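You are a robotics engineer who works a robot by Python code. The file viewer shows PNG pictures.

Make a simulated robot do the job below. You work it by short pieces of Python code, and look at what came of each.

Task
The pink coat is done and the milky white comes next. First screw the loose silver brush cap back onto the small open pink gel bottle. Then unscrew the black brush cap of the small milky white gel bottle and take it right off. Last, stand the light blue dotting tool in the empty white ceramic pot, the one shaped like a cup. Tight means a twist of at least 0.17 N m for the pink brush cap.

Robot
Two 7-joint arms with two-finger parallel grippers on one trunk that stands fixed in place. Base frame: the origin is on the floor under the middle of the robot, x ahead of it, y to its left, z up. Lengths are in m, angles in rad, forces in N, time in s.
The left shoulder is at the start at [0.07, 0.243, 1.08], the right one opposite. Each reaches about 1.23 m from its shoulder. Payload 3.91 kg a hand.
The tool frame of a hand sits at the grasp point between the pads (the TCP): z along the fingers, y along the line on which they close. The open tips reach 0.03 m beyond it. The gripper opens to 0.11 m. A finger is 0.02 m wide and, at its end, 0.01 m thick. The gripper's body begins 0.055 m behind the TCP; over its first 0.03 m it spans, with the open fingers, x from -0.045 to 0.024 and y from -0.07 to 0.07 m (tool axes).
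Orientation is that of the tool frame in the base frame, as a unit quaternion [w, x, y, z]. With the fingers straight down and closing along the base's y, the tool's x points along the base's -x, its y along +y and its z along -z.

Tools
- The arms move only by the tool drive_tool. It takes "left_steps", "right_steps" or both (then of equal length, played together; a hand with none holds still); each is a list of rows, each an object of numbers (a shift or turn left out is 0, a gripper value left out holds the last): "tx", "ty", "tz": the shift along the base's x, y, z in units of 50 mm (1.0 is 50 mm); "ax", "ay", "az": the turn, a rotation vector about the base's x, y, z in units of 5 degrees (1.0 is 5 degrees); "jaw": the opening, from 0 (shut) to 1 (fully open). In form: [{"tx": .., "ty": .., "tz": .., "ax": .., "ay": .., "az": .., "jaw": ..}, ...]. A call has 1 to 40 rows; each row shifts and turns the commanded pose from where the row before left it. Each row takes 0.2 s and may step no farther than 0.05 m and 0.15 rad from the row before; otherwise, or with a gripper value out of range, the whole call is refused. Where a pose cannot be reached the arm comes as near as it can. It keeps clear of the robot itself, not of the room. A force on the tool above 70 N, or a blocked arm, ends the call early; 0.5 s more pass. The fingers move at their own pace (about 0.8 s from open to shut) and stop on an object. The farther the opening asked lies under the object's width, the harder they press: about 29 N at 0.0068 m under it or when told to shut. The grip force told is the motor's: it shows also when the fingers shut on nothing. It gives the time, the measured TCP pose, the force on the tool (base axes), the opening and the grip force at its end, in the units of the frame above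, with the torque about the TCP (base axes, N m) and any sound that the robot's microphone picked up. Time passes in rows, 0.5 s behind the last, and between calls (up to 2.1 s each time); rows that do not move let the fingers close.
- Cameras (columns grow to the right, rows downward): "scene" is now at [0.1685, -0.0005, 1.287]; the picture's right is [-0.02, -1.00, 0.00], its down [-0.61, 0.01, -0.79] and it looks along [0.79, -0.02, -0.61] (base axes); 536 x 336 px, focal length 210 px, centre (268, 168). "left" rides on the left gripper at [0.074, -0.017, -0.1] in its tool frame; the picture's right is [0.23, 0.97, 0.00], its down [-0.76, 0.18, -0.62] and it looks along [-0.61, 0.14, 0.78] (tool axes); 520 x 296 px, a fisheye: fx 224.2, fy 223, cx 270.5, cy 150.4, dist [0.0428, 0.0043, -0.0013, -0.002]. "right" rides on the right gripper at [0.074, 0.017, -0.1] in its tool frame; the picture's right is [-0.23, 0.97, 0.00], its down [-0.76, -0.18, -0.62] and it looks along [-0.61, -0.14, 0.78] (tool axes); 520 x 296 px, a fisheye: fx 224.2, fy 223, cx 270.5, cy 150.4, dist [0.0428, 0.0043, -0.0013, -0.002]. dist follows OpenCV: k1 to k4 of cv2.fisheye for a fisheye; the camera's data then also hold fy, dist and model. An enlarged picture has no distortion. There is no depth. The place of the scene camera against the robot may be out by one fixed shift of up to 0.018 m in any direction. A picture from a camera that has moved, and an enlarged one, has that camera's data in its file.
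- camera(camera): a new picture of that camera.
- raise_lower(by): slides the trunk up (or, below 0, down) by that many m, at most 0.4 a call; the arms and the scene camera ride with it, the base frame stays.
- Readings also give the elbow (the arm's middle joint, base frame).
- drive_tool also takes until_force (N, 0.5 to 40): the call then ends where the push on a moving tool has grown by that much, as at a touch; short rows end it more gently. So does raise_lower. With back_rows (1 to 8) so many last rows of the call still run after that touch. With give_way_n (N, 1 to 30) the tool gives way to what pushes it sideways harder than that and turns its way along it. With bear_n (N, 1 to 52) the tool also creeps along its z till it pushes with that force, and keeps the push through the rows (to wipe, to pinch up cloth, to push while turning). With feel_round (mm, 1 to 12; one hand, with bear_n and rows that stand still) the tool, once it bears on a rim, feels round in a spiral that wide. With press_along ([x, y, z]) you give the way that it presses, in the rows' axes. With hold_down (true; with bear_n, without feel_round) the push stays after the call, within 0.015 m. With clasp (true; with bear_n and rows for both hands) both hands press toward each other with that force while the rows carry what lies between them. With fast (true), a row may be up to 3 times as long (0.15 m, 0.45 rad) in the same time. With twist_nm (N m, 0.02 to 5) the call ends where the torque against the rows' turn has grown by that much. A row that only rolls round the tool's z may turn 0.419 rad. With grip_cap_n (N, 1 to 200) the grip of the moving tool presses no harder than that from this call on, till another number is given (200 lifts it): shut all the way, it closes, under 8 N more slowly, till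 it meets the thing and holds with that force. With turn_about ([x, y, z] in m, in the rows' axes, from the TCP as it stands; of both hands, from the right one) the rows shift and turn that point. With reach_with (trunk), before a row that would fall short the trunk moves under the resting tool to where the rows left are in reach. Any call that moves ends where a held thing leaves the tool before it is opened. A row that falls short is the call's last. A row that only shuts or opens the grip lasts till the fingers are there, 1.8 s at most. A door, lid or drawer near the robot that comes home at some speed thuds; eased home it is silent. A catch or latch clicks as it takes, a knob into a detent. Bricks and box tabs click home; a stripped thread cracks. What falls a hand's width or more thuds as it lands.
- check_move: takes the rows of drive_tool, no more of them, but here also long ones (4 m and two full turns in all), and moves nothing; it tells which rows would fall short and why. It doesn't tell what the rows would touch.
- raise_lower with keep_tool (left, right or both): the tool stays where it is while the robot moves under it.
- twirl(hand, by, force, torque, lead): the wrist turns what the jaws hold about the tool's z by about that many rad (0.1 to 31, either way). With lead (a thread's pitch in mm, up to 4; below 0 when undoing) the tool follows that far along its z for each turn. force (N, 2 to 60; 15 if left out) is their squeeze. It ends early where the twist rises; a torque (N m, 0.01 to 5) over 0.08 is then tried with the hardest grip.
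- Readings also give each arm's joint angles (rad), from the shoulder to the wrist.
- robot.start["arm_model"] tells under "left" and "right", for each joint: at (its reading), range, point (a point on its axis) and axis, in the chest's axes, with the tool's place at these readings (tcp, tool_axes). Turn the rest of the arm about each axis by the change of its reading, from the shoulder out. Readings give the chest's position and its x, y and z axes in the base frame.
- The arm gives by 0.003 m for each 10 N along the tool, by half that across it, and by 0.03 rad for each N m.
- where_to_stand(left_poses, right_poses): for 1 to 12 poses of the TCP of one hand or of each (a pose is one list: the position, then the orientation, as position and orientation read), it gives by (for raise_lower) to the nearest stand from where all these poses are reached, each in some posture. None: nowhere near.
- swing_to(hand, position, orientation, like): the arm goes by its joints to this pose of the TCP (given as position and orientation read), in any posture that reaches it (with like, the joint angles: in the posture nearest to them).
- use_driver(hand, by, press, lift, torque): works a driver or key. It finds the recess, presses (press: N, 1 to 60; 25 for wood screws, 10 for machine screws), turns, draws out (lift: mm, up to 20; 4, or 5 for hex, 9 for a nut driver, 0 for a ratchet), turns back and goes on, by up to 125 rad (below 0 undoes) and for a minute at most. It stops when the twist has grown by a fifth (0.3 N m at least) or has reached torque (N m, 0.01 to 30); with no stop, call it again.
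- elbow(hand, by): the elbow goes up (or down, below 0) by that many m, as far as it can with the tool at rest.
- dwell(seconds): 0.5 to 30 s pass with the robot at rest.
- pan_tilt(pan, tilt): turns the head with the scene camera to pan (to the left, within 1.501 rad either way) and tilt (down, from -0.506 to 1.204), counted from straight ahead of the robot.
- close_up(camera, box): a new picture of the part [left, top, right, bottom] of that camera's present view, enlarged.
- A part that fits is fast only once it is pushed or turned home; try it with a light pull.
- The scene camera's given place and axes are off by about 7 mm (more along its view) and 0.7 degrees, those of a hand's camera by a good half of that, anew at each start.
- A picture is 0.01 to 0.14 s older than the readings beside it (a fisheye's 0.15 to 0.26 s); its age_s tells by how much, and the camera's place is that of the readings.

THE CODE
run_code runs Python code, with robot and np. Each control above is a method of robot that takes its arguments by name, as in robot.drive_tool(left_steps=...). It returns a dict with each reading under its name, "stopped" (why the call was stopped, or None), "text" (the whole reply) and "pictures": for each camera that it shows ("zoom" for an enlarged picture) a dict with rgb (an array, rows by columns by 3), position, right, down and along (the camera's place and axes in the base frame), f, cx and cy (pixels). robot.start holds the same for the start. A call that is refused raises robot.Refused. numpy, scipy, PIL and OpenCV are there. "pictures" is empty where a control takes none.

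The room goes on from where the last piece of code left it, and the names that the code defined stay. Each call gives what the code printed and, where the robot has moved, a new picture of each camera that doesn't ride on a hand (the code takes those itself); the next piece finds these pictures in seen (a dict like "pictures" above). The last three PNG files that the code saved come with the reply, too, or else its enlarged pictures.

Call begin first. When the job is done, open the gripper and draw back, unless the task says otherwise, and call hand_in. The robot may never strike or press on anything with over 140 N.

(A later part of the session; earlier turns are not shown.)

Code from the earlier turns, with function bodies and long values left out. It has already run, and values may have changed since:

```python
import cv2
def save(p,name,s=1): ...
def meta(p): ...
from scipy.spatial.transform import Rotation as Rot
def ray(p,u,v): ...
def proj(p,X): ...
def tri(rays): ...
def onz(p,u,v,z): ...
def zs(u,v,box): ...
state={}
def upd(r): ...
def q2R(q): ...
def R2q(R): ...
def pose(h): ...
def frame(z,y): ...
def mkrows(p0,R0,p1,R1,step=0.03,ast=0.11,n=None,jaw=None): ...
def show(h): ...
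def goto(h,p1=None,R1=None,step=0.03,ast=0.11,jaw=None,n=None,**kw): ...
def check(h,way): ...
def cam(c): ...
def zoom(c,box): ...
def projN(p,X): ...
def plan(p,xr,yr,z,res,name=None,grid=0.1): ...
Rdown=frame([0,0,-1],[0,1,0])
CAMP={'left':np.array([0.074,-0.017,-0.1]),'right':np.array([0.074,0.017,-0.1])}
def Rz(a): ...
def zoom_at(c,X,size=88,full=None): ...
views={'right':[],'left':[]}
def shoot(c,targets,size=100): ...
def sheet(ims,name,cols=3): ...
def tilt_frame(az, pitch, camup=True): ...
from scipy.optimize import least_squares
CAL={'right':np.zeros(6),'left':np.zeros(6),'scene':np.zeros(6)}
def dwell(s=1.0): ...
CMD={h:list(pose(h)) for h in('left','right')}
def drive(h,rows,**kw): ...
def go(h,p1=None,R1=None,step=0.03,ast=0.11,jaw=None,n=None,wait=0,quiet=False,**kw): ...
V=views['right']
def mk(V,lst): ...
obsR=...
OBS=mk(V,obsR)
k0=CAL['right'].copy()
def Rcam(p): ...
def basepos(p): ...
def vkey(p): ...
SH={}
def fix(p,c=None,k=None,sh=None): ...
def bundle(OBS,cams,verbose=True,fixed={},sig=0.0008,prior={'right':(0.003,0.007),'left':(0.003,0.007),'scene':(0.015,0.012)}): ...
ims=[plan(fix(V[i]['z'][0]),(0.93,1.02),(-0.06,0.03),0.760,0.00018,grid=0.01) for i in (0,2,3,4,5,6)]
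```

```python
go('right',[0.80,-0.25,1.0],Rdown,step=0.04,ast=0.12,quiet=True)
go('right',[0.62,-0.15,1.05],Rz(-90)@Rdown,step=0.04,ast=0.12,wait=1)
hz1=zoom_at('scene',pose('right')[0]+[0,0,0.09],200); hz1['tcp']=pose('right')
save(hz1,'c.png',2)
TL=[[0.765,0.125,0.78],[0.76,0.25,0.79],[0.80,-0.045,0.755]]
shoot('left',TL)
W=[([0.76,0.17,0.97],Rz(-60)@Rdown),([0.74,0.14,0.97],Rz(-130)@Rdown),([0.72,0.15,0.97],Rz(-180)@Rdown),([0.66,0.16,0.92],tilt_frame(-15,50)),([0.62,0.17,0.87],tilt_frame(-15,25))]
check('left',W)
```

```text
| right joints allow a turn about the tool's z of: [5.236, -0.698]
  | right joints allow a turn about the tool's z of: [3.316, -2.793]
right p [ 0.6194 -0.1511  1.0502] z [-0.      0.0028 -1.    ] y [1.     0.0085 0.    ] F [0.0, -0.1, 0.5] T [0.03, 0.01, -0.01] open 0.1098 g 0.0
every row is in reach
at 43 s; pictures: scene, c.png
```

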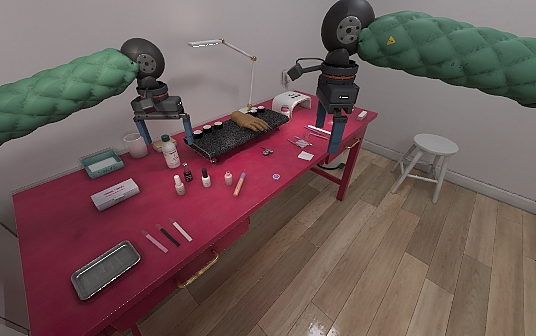

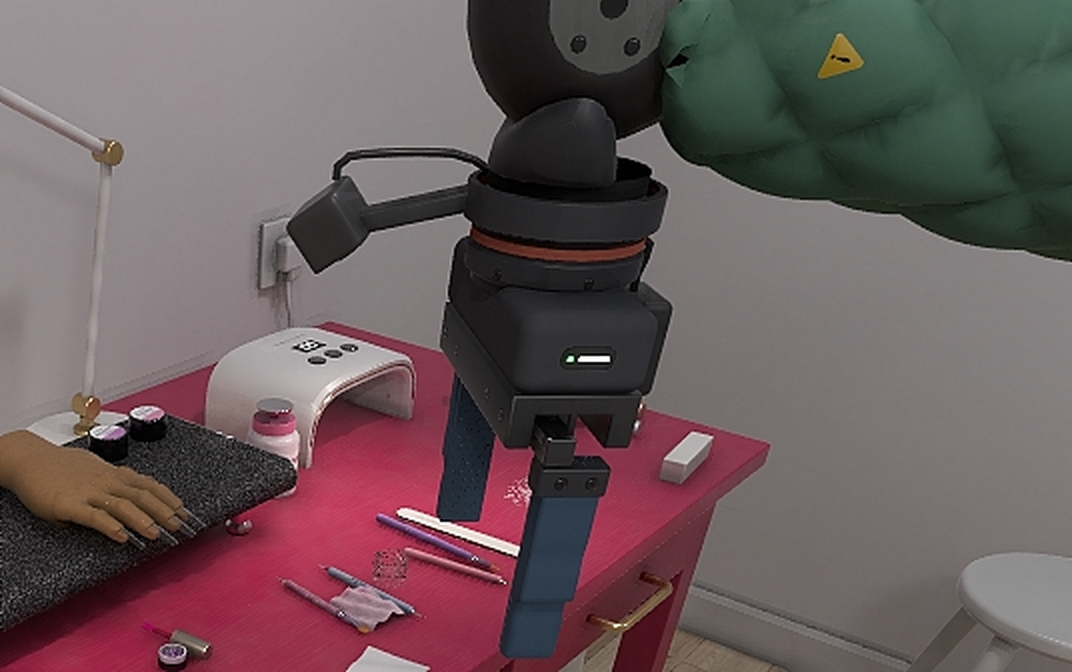

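```python
for p,R in W:
    go('left',p,R,step=0.04,ast=0.12,wait=1.0,quiet=True)
    v=shoot('left',TL); v['cmd']=tuple(CMD['left']); print(len(v['z']),state['left_elbow'],state['left_joint angles'])
VL=views['left']
sheet([z for v in VL[:3] for z in v['z']],'a.png');sheet([z for v in VL[3:] for z in v['z']],'b.png'); print([len(v['z']) for v in VL])
```

```text
| left joints allow a turn about the tool's z of: [2.967, -2.967]
3 [0.4888, 0.5905, 1.0639] [1.517, 0.759, -1.323, 1.855, 1.576, -1.78, 0.042]
  | left joints allow a turn about the tool's z of: [1.745, -4.014]
2 [0.4972, 0.5773, 1.0639] [1.51, 0.731, -1.321, 1.894, 1.587, -1.777, -1.112]
  | left joints allow a turn about the tool's z of: [0.873, -4.887]
3 [0.4851, 0.5877, 1.0605] [1.501, 0.759, -1.309, 1.944, 1.593, -1.785, -1.965]
  | left joints allow a turn about the tool's z of: [1.047, -5.76]
3 [0.3937, 0.6717, 1.0139] [1.346, 0.979, -1.337, 2.368, 0.888, -1.375, -2.012]
  | left joints allow a turn about the tool's z of: [1.92, -5.411]
3 [0.3276, 0.6997, 0.9563] [1.11, 1.084, -1.414, 2.513, 0.147, -1.197, -1.78]
[3, 3, 2, 3, 3, 3]
at 59 s; pictures: scene, a.png, b.png
```

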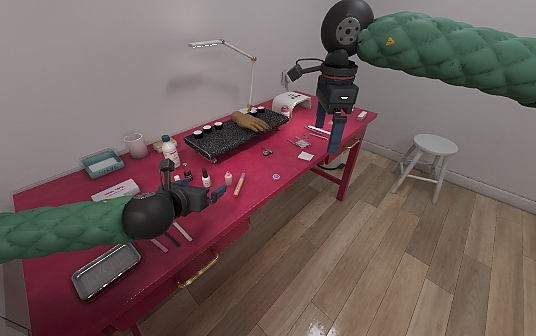

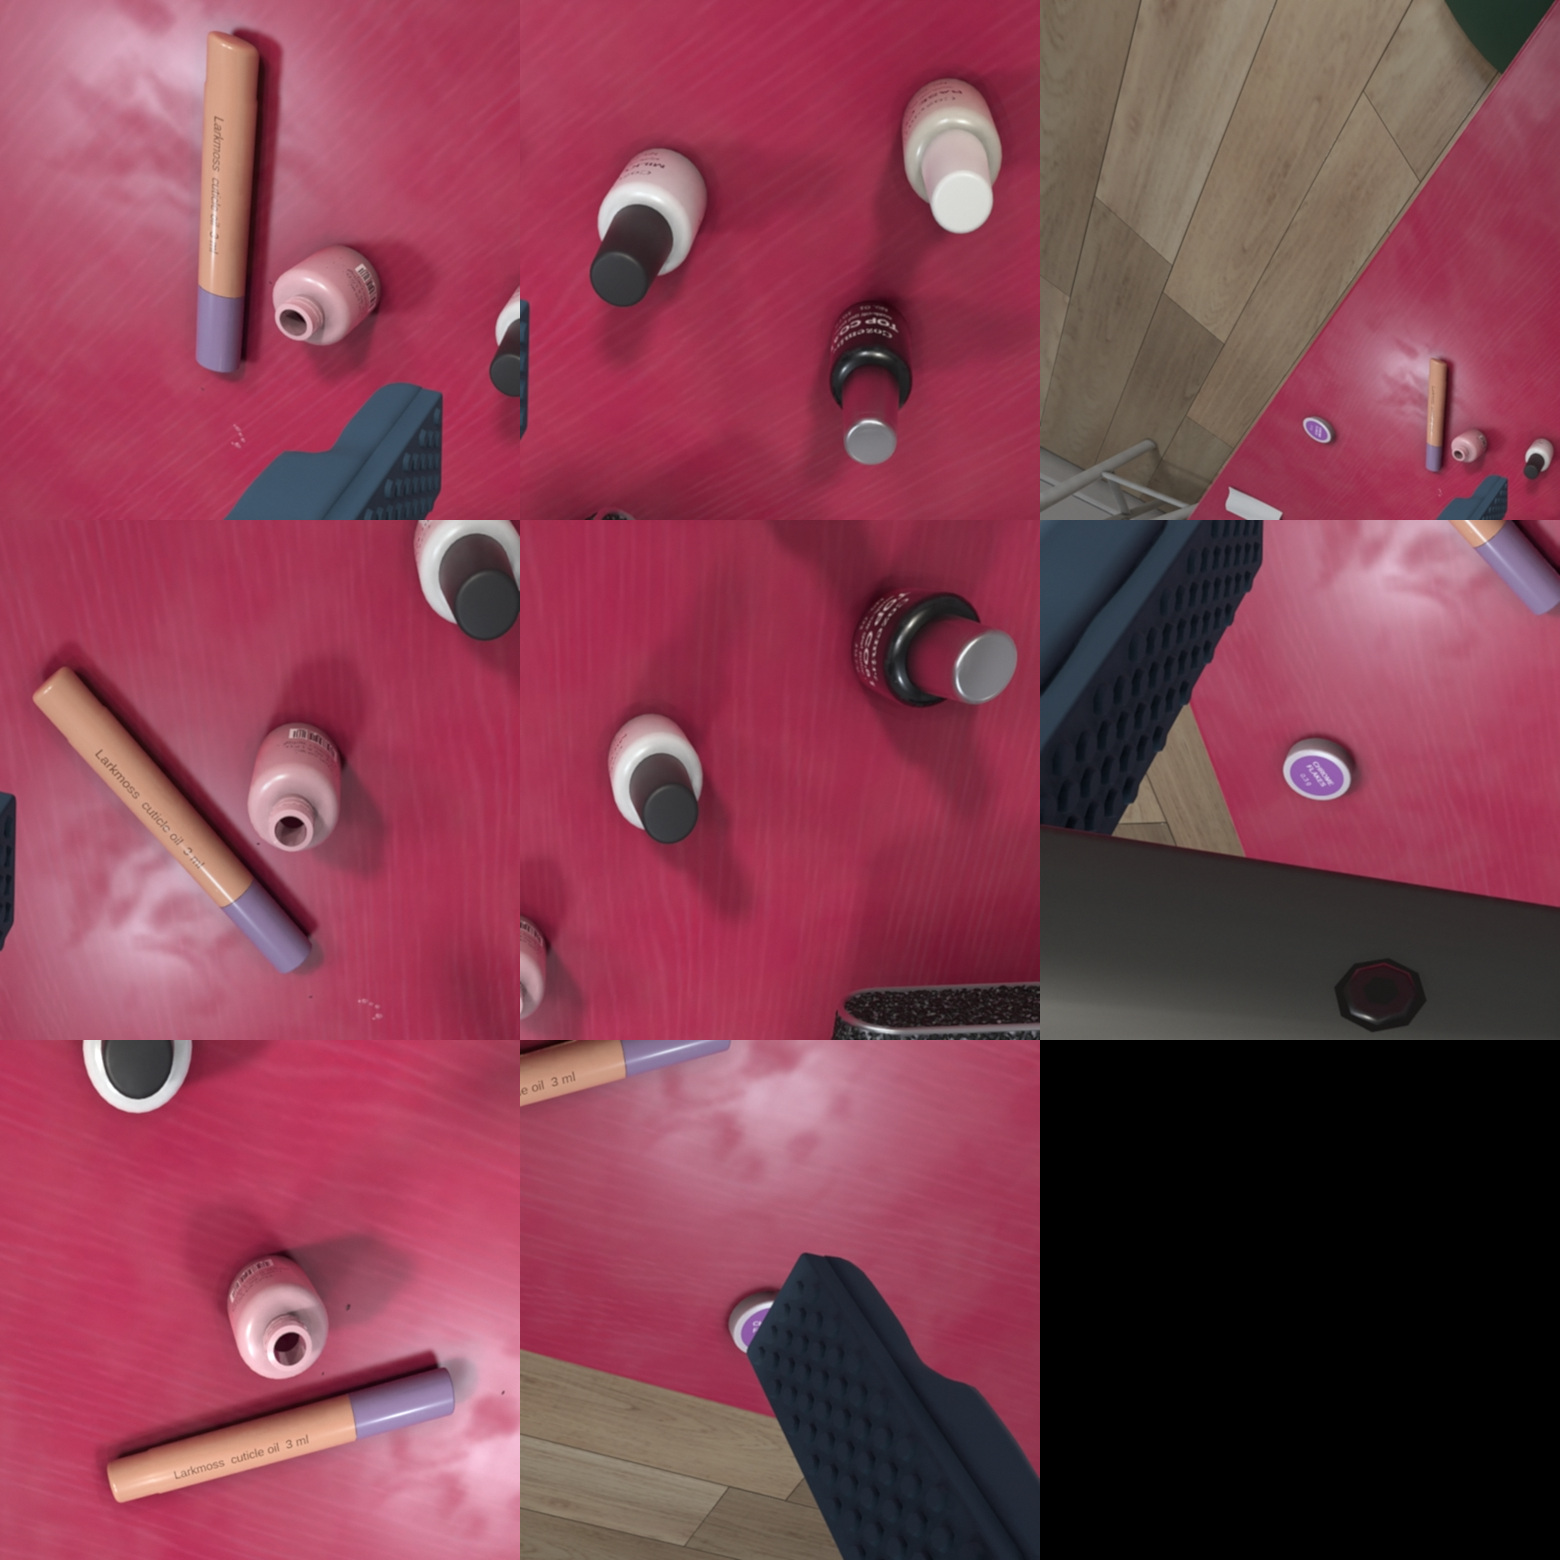

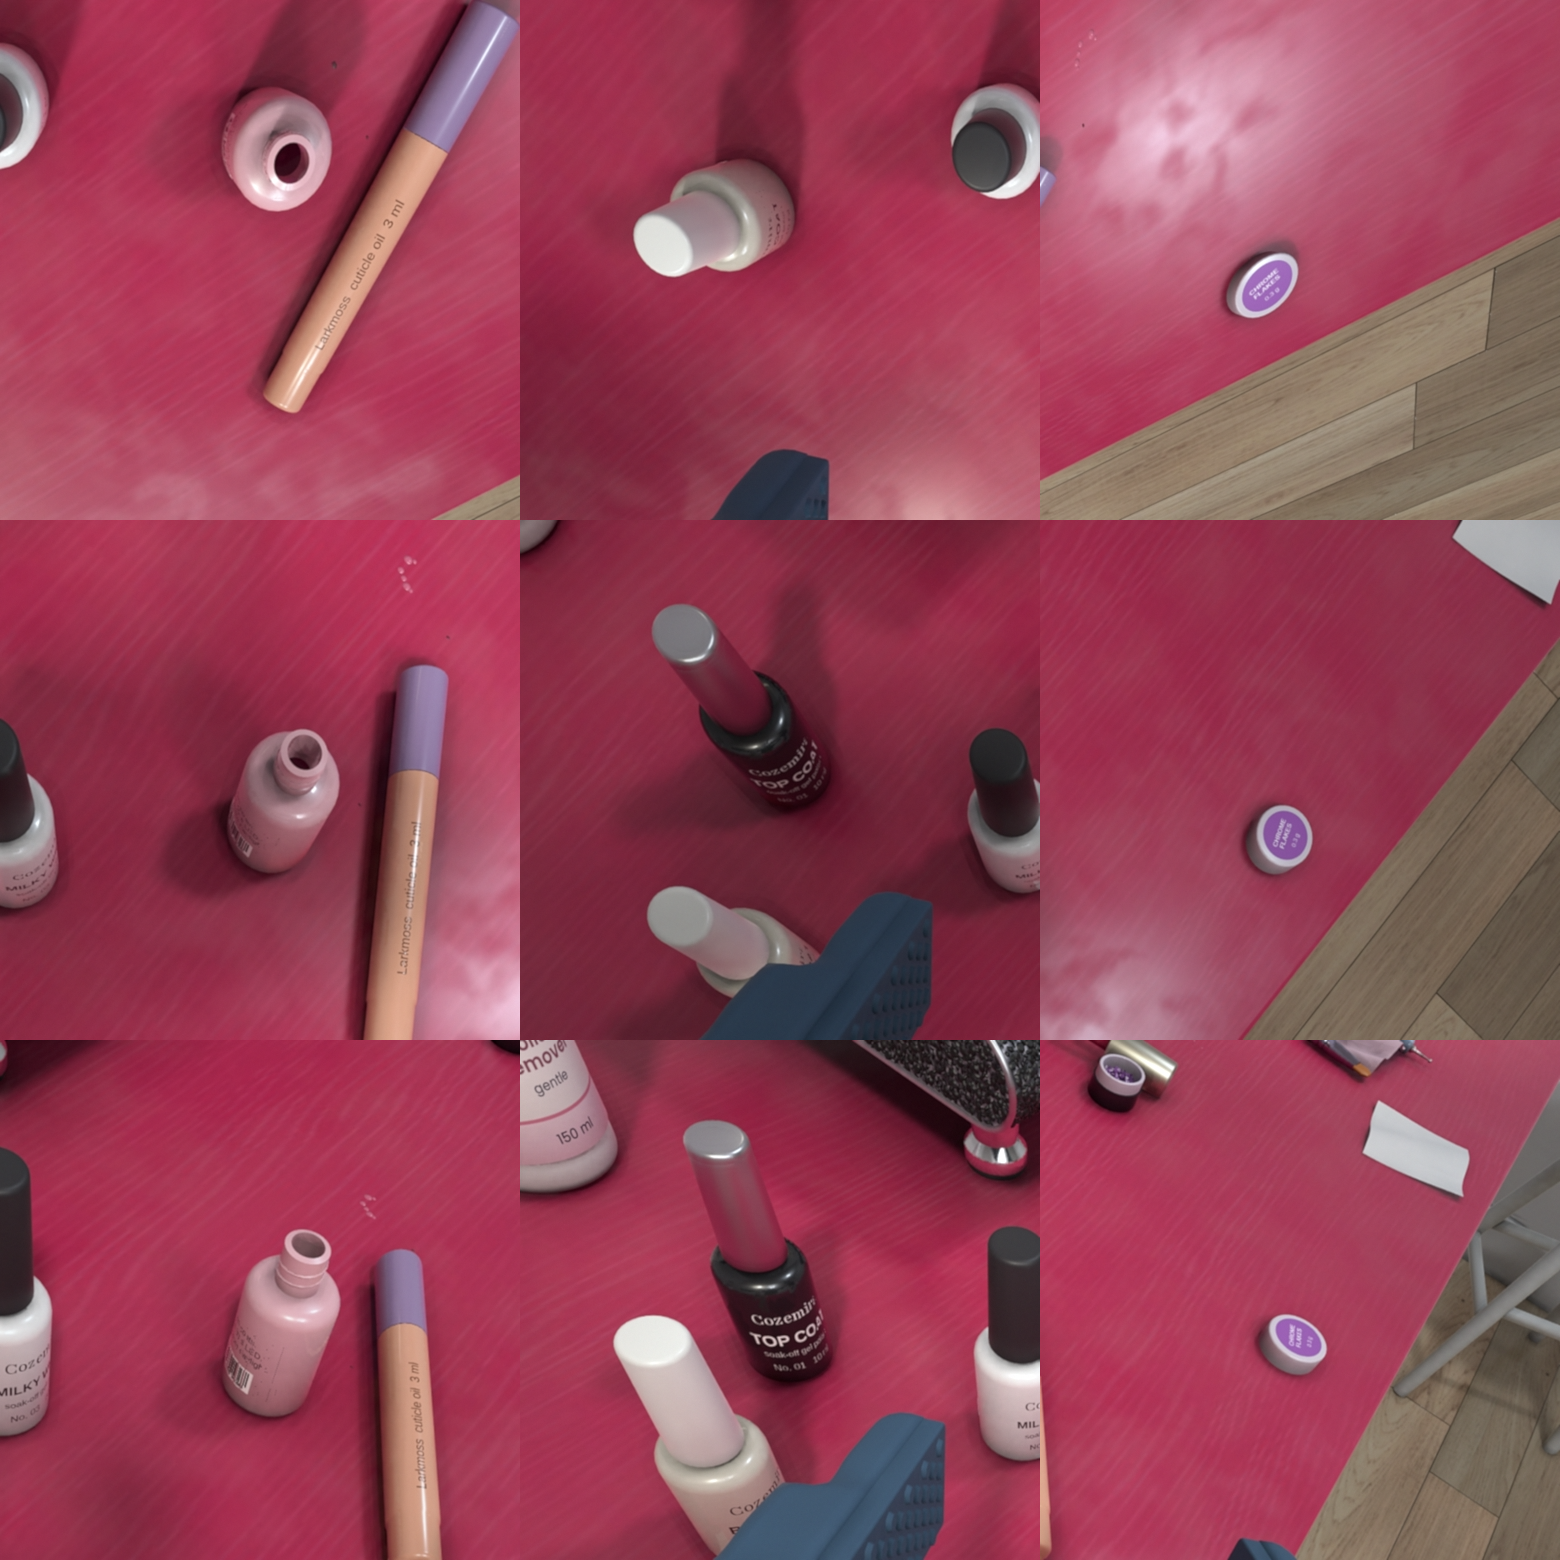

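```python
obsL=[(0,0,'neck',294,321),(0,0,'k1',202,389),(0,1,'milk',618,278),(0,1,'base',962,202),(0,1,'top',870,441),(0,2,'lid',1316,431),
(1,0,'neck',291,831),(1,0,'k1',311,997),(1,0,'k2',258,844),(1,0,'milk',486,604),(1,1,'milk',670,813),(1,1,'top',985,665),(1,2,'lid',1316,776),
(2,0,'neck',290,1349),(2,0,'k1',503,1392),(2,0,'k2',323,1373),(2,0,'k3',348,1307),
(3,0,'neck',291,162),(3,0,'k2',367,136),(3,0,'k3',334,65),(3,1,'base',663,241),(3,1,'milk',981,157),(3,2,'lid',1266,286),(3,2,'k1',1083,125),
(4,0,'neck',303,750),(4,0,'k1',448,637),(4,0,'k2',360,804),(4,1,'top',684,633),(4,1,'base',679,916),(4,1,'milk',997,754),(4,2,'lid',1285,836),(4,2,'B',1453,538),(4,2,'C',1551,604),
(5,0,'neck',308,1247),(5,1,'top',716,1140),(5,1,'base',652,1341),(5,1,'milk',1014,1245),(5,2,'lid',1297,1338),(5,2,'pot',1121,1069),(5,2,'A',1379,1101),(5,2,'B',1363,1153),(5,2,'C',1463,1196)]
OBS2=OBS+mk(VL,obsL)
P=bundle(OBS2,['right','left'])
```

```text
right [-0.0003  0.0015 -0.0009  0.0014 -0.0069  0.0077] sd [0.0004 0.0006 0.0008 0.001  0.0011 0.0015]
left [-0.0058  0.0028  0.0005  0.0003 -0.0012 -0.0004] sd [0.0004 0.0005 0.0008 0.0008 0.0008 0.0011]
err mm [0.3 0.2 0.7 0.4 0.1 0.2 0.9 0.3 0.1 0.2 0.9 1.1 0.3 0.3 0.5 0.2 0.4 0.3 0.4 0.5 0.3 0.1 0.3 0.1 0.4 0.2 0.1 0.2 0.  0.4 0.3 0.2 0.1 0.3 0.1 0.3 0.1
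 0.2 0.1 0.2 0.4 0.2 0.2 0.1 0.4 0.1 0.1 0.2 0.3 0.2 0.6 0.2 0.2 0.5 0.3 0.2 0.1 0.3 0.3 0.1 0.1 0.4 0.3 0.  0.3 0.4 0.5 0.1 0.1 0.2 0.1 0.6 0.2 0.3
 0.1 0.3 0.1 0.3 0.1 0.3 0.  0.2 0.1 0.1 0.  0.1 0.3 0.1 0.2 0.2 0.5 0.2 0.2 0.1 0.4 0.2 0.3 0.2 0.1 0.3 0.2 0.2 0.5 0.1 0.2 0.3 0.2 0.3]
shifts [[-0.2, 0.5, -0.3], [-0.0, 0.6, 0.4], [0.5, -0.2, -0.6], [0.0, -1.2, 0.3], [0.3, 0.4, -0.1], [0.6, -0.0, 0.1], [0.0, 0.3, -0.2], [-0.4, -0.2, 0.1], [-0.1, -0.1, 0.1], [-0.3, -0.1, 0.2], [0.5, 0.2, 0.0], [-0.2, 0.9, 0.4], [-0.5, -0.6, -0.1], [-0.2, -0.6, -0.2]]
A [ 0.9754 -0.1831  0.754 ]
B [ 0.9325 -0.1548  0.7518]
C [ 0.9021 -0.2012  0.7541]
D [ 0.9447 -0.2298  0.752 ]
base [0.7222 0.2839 0.8205]
bf [ 1.1137 -0.1587  0.7547]
bn [ 1.0176 -0.2384  0.7553]
k1 [0.83   0.0573 0.7479]
k2 [0.7767 0.0914 0.7477]
k3 [0.791 0.108 0.748]
lid [ 0.7963 -0.0541  0.7563]
milk [0.7609 0.2016 0.822 ]
neck [0.7688 0.1218 0.7999]
pot [ 0.9561 -0.0167  0.7632]
pt [ 1.0917 -0.1168  0.7545]
s1 [ 1.0069 -0.086   0.7517]
s2 [ 1.0126 -0.0833  0.7515]
s3 [ 1.0178 -0.0811  0.752 ]
top [0.7931 0.2765 0.8215]
at 59 s; pictures: none, as the robot has not moved
```

```python
RN={}
for h in('left','right'):
    RN[h]=Rot.from_matrix([v['tcp'][1].T@Rcam(v['full']) for v in views[h]]).mean().as_matrix()
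    print(h,np.mean([v['tcp'][1].T@(v['full']['position']-v['tcp'][0]) for v in views[h]],0))
def jaw(h,o,wait=0,**kw):
    r=drive(h,[{'jaw':float(np.clip(o/0.11,0,1))}],**kw)
    if wait:dwell(wait)
    print(h,'open',state[h+'_opening'],'grip',state[h+'_grasp_force']); return r
def toolpic(z,k=None):
    h=z['cam']; k=CAL[h] if k is None else k
    q=dict(z); q['position']=CAMP[h]+RN[h]@k[:3]; q['right'],q['down'],q['along']=(RN[h]@Rot.from_rotvec(k[3:]).as_matrix()).T; return q
def zoom_tool(h,Xt,size=88):
    p,R=pose(h); return zoom_at(h,p+R@np.array(Xt),size)
FZ=[]
for h in('left','right'):
    for s in(-1,1):
        z=zoom_tool(h,[0,s*0.055,0.025]); z['o']=state[h+'_opening']; FZ.append(z)
for h in('left','right'):
    jaw(h,0.028,wait=0.6); z=zoom_tool(h,[0,0,0.022],96); z['o']=state[h+'_opening']; FZ.append(z)
ims=[]
for z in FZ:
    im=z['rgb'].copy(); q=toolpic(z)
    for sx in(-1,1):
        for sy in(-1,1):
            u,v=proj(q,[sx*0.01,sy*z['o']/2,0.03]); cv2.circle(im,(int(round(u)),int(round(v))),2,(255,255,0),-1)
    ims.append(im)
sheet(ims,'a.png')
```

```text
left [ 0.0737 -0.0171 -0.0999]
right [ 0.074   0.0176 -0.1002]
  | left joints allow a turn about the tool's z of: [1.92, -5.411]
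left open 0.0287 grip 0.1
  | right joints allow a turn about the tool's z of: [3.316, -2.793]
right open 0.0286 grip 0.0
at 62 s; pictures: scene, a.png
```

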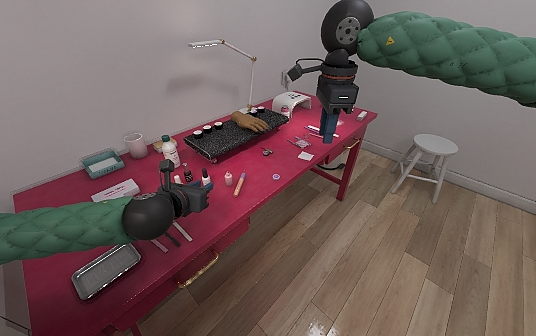

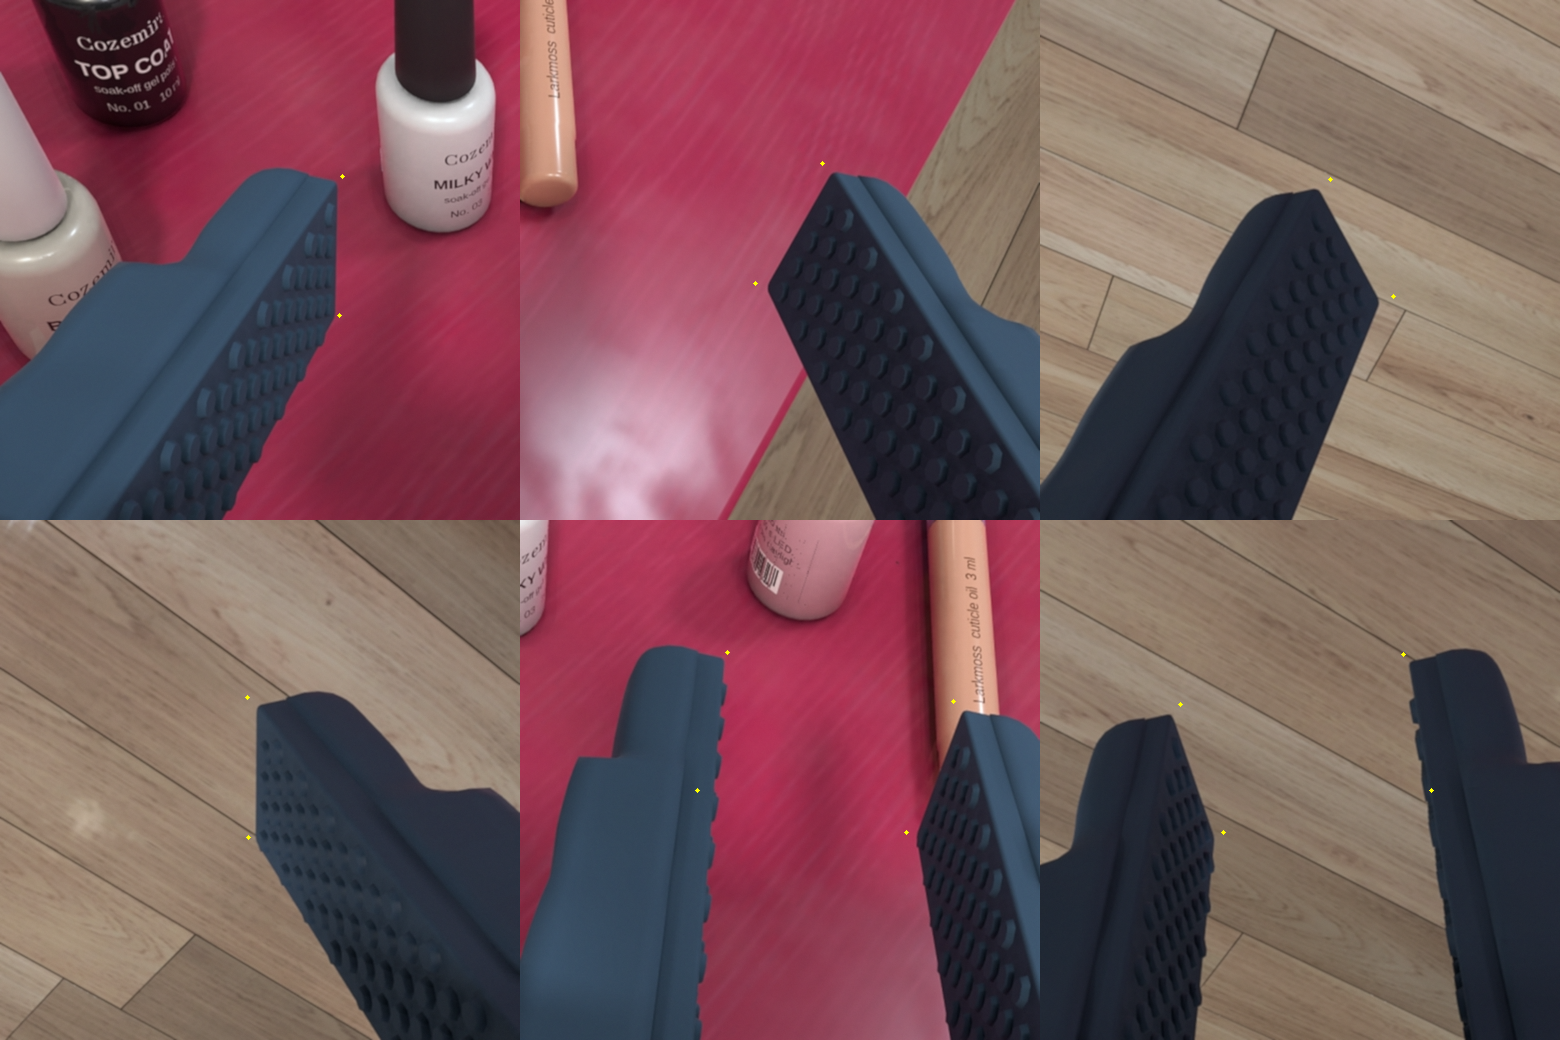

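```python
_drive0=robot.drive_tool
def _drive(h,rows,**kw):
    r=upd(robot.drive_tool(**{h+'_steps':rows},**kw))
    if r['stopped']: print('STOPPED',r['stopped'])
    for l in r['text'].split('\n'):
        if not any(l.startswith(s) for s in('time','left_','right_','trunk','chest','head','left joints allow','right joints allow')): print('  |',l)
    return r
go('right',[0.86,-0.09,0.90],Rz(-125)@Rdown,step=0.04,ast=0.12,quiet=True)
go('right',[0.86,-0.09,0.795],step=0.02,wait=0.5)
r=go('right',[0.86,-0.09,0.772],step=0.0008,until_force=2.5,wait=1)
print(state['right_force'])
```

```text
right p [ 0.8623 -0.0924  0.7939] z [-0.0001  0.0045 -1.    ] y [ 0.8235 -0.5673 -0.0026] F [0.0, 0.0, -0.2] T [0.01, 0.01, 0.01] open 0.0286 g 0.0
STOPPED stopped in row 24 (right hand): the force on the tool changed by as much as was asked; the commanded pose now lies on the row's line, as far along as the tool got
  | stopped in row 24 (right hand): the force on the tool changed by as much as was asked; the commanded pose now lies on the row's line, as far along as the tool got
right p [ 0.8599 -0.0908  0.7804] z [-0.0001  0.0045 -1.    ] y [ 0.8235 -0.5673 -0.0026] F [0.5, 1.5, 2.0] T [0.05, -0.03, 0.04] open 0.0286 g 0.0
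[0.5, 1.5, 2.0]
at 74 s; pictures: scene
```

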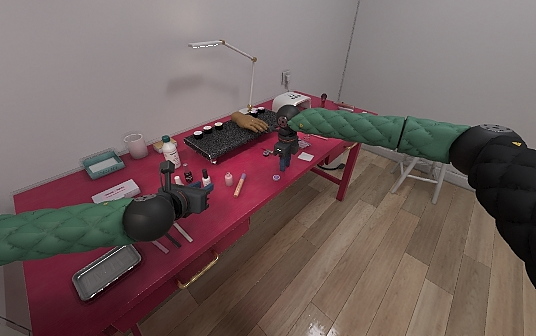

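```python
def est(h):
    f=cam(h); p,R=pose(h); R=Rcam(f)@RN[h].T
    return 0.5*(p+f['position']-R@CAMP[h]),R
print(est('right')[0])
go('right',[0.86,-0.09,0.86],step=0.02,wait=0.5)
c3=[(262,120),(246,188),(200,266),(97,288)]; c5=[(478,132),(420,282),(438,372),(472,428)]
for a in c3:
    for b in c5:
        X,e=tri([ray(fix(V[3]['z'][0]),*a),ray(fix(V[5]['z'][0]),*b)])
        if e[0]<0.002: print(a,b,X,e)
ims=[plan(fix(V[i]['full']),(0.9,1.2),(-0.15,0.15),0.83,0.0005,grid=0.05) for i in (2,3,4,5)]
sheet(ims,'a.png',2)
```

```text
[ 0.8604 -0.0913  0.7806]
right p [ 0.8595 -0.091   0.8592] z [-0.0001  0.0045 -1.    ] y [ 0.8235 -0.5673 -0.0026] F [0.7, -0.1, -0.3] T [0.01, -0.01, 0.0] open 0.0286 g 0.1
(262, 120) (420, 282) [ 1.0158 -0.0277  0.7845] [0.0009 0.0009]
(262, 120) (438, 372) [ 1.0173 -0.039   0.8222] [0.001 0.001]
(262, 120) (472, 428) [ 1.0197 -0.0443  0.8459] [0.0001 0.0001]
(246, 188) (420, 282) [ 1.0049 -0.0256  0.8121] [0.0018 0.0018]
(246, 188) (438, 372) [ 1.0077 -0.036   0.8427] [0.0001 0.0001]
(246, 188) (472, 428) [ 1.0107 -0.0411  0.8627] [0.0009 0.0009]
(200, 266) (420, 282) [ 0.9942 -0.0209  0.8443] [0. 0.]
(200, 266) (438, 372) [ 0.9977 -0.0306  0.8678] [0.0014 0.0014]
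(200, 266) (472, 428) [ 1.0012 -0.0355  0.8834] [0.0005 0.0005]
(97, 288) (478, 132) [0.9926 0.0054 0.8422] [0.0001 0.0001]
at 76 s; pictures: scene, a.png
```

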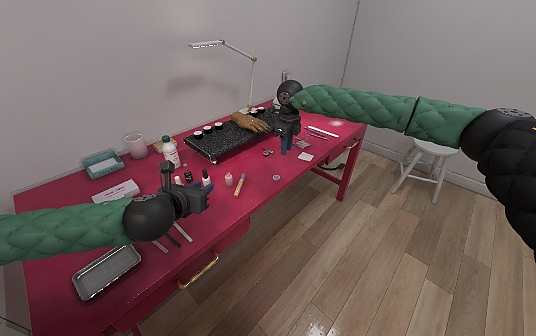

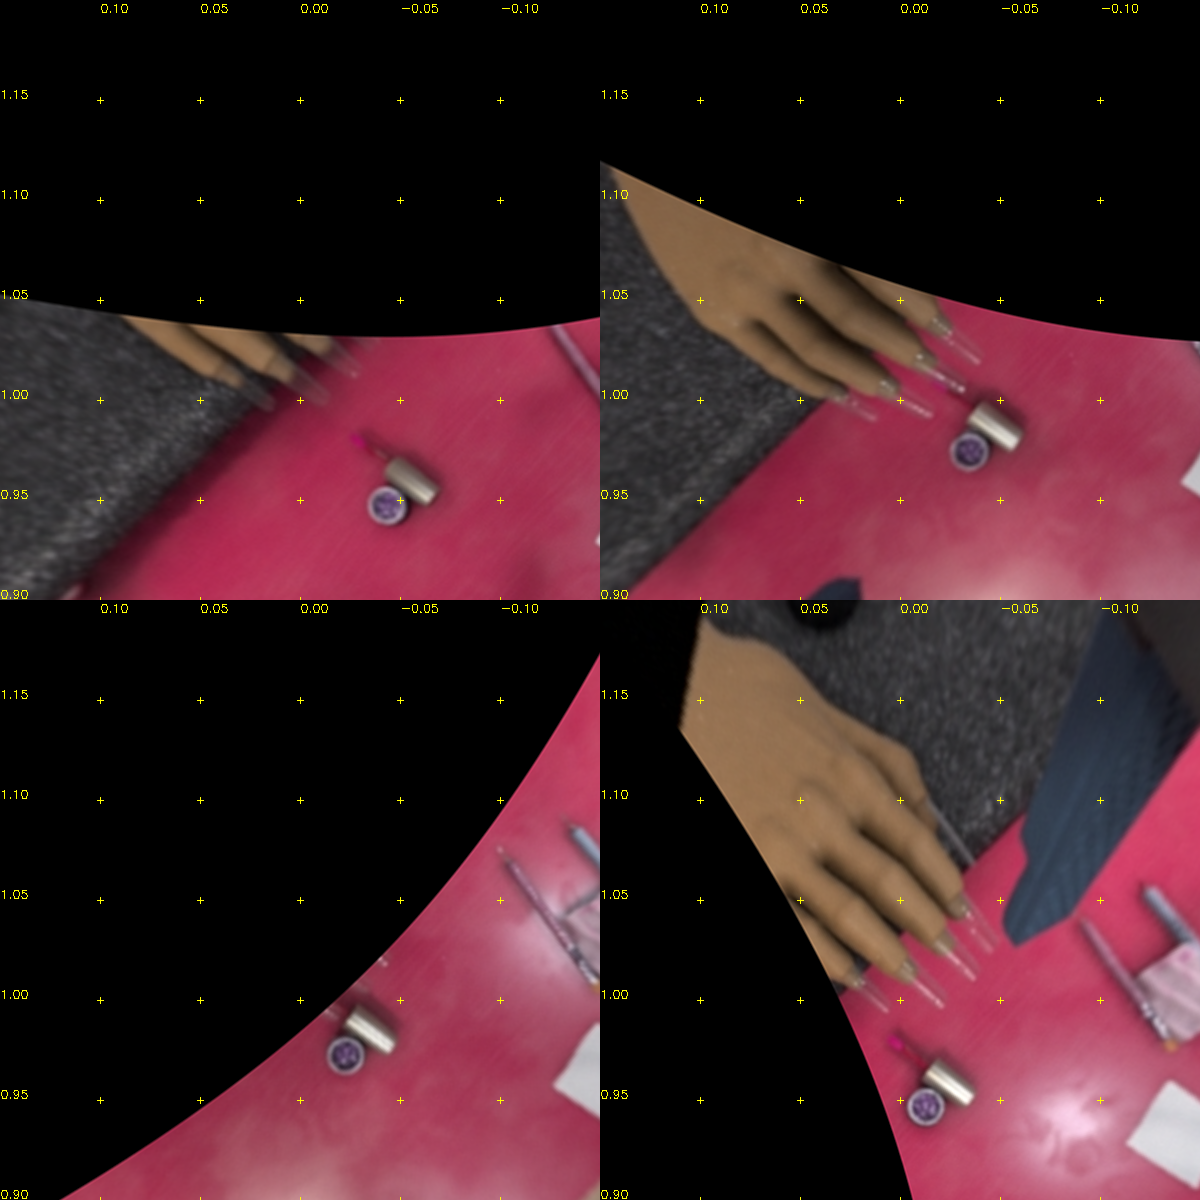

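```python
ZT=0.7503
a_=np.array([np.cos(np.radians(53)),np.sin(np.radians(53)),0]); t_=np.array([-a_[1],a_[0],0])
capTop=np.array([0.9612,-0.0468,ZT+0.0073])
Rg=tilt_frame(53,80)
def tcp_for(R,pt_tool,X): return np.array(X)-R@np.array(pt_tool)
lead=capTop+a_*0.007; lead[2]=ZT+0.0045
pg=tcp_for(Rg,[0.01,0,0.03],lead); print(pg)
go('right',pg-a_*0.03+[0,0,0.06],Rg,step=0.02,jaw=0.021/0.11,quiet=True)
go('right',pg-a_*0.02+[0,0,0.02],Rg,step=0.015,wait=1)
def mark(z,pts,col=(255,255,0),im=None,s=1):
    q=fix(z) if 'cam' in z else z
    if im is None: im=cv2.resize(z['rgb'],None,fx=s,fy=s,interpolation=cv2.INTER_CUBIC)
    for X in pts:
        u,v=proj(q,X); cv2.drawMarker(im,(int(round((u+.5)*s-.5)),int(round((v+.5)*s-.5))),col,0,7)
    return im
z=zoom_at('right',capTop+a_*0.01,110)
zs_=zoom_at('scene',capTop+[0,0,0.07],100); zl=zoom_at('left',capTop+[0,0,0.07],110)
sheet([mark(z,[capTop,capTop+a_*0.0334]),zs_,zl if zl else zs_],'a.png')
```

```text
[ 0.9564 -0.0532  0.7826]
right p [ 0.9456 -0.0673  0.8023] z [ 0.1009  0.1371 -0.9854] y [ 0.7979 -0.6027 -0.0021] F [0.6, -0.3, 0.6] T [0.02, 0.0, 0.05] open 0.0215 g 0.1
at 79 s; pictures: scene, a.png
```

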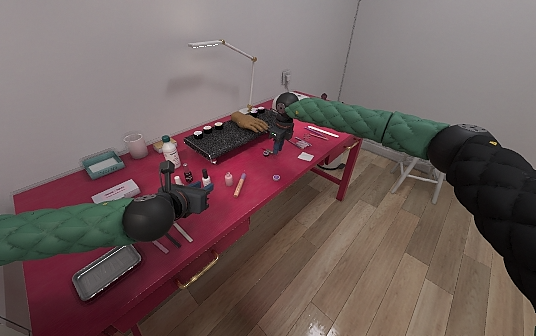

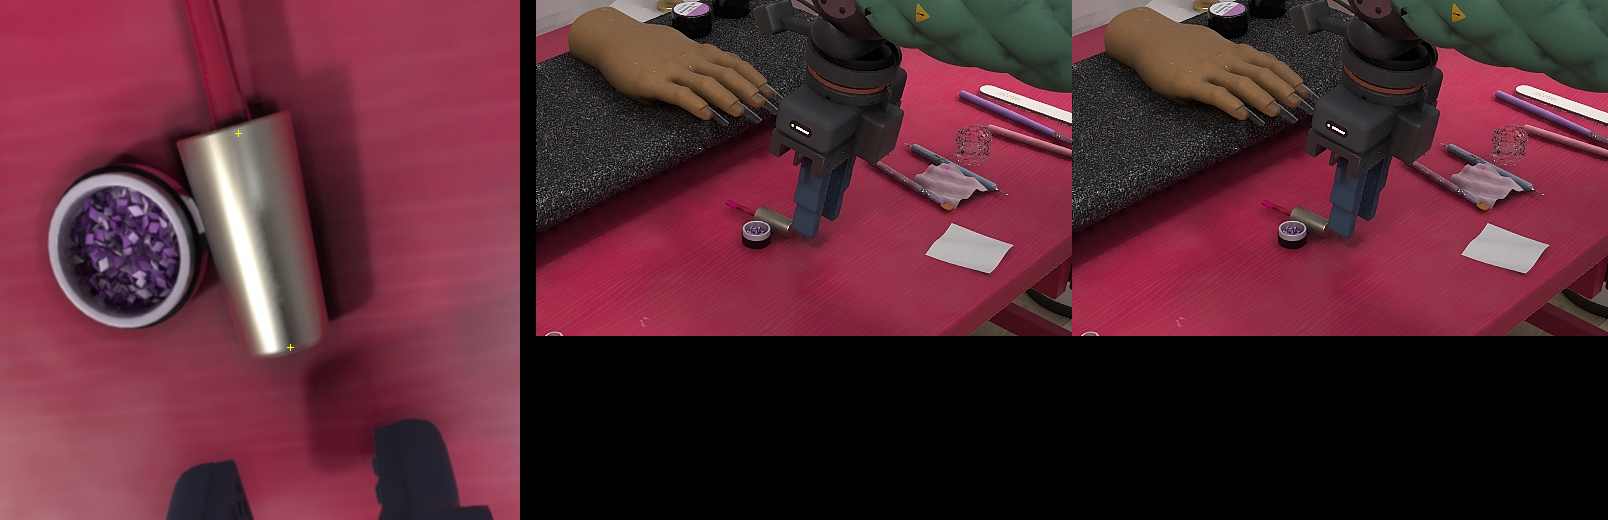

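```python
zS=zoom_at('scene',[0.95,-0.1,0.76],110); zS2=zoom_at('scene',[0.77,0.17,0.78],100)
zH=zoom_at('scene',[1.03,0.02,0.85],90)
save(zS,'a.png',2); save(zS2,'b.png',2); 
sheet([cv2.resize(zH['rgb'],None,fx=1.5,fy=1.5),cv2.resize(V[5]['full']['rgb'],None,fx=1.5,fy=1.5),cv2.resize(V[3]['z'][0]['rgb'],None,fx=1,fy=1),V[2]['z'][0]],'c.png',2)
```

```text
at 79 s; pictures: a.png, b.png, c.png
```

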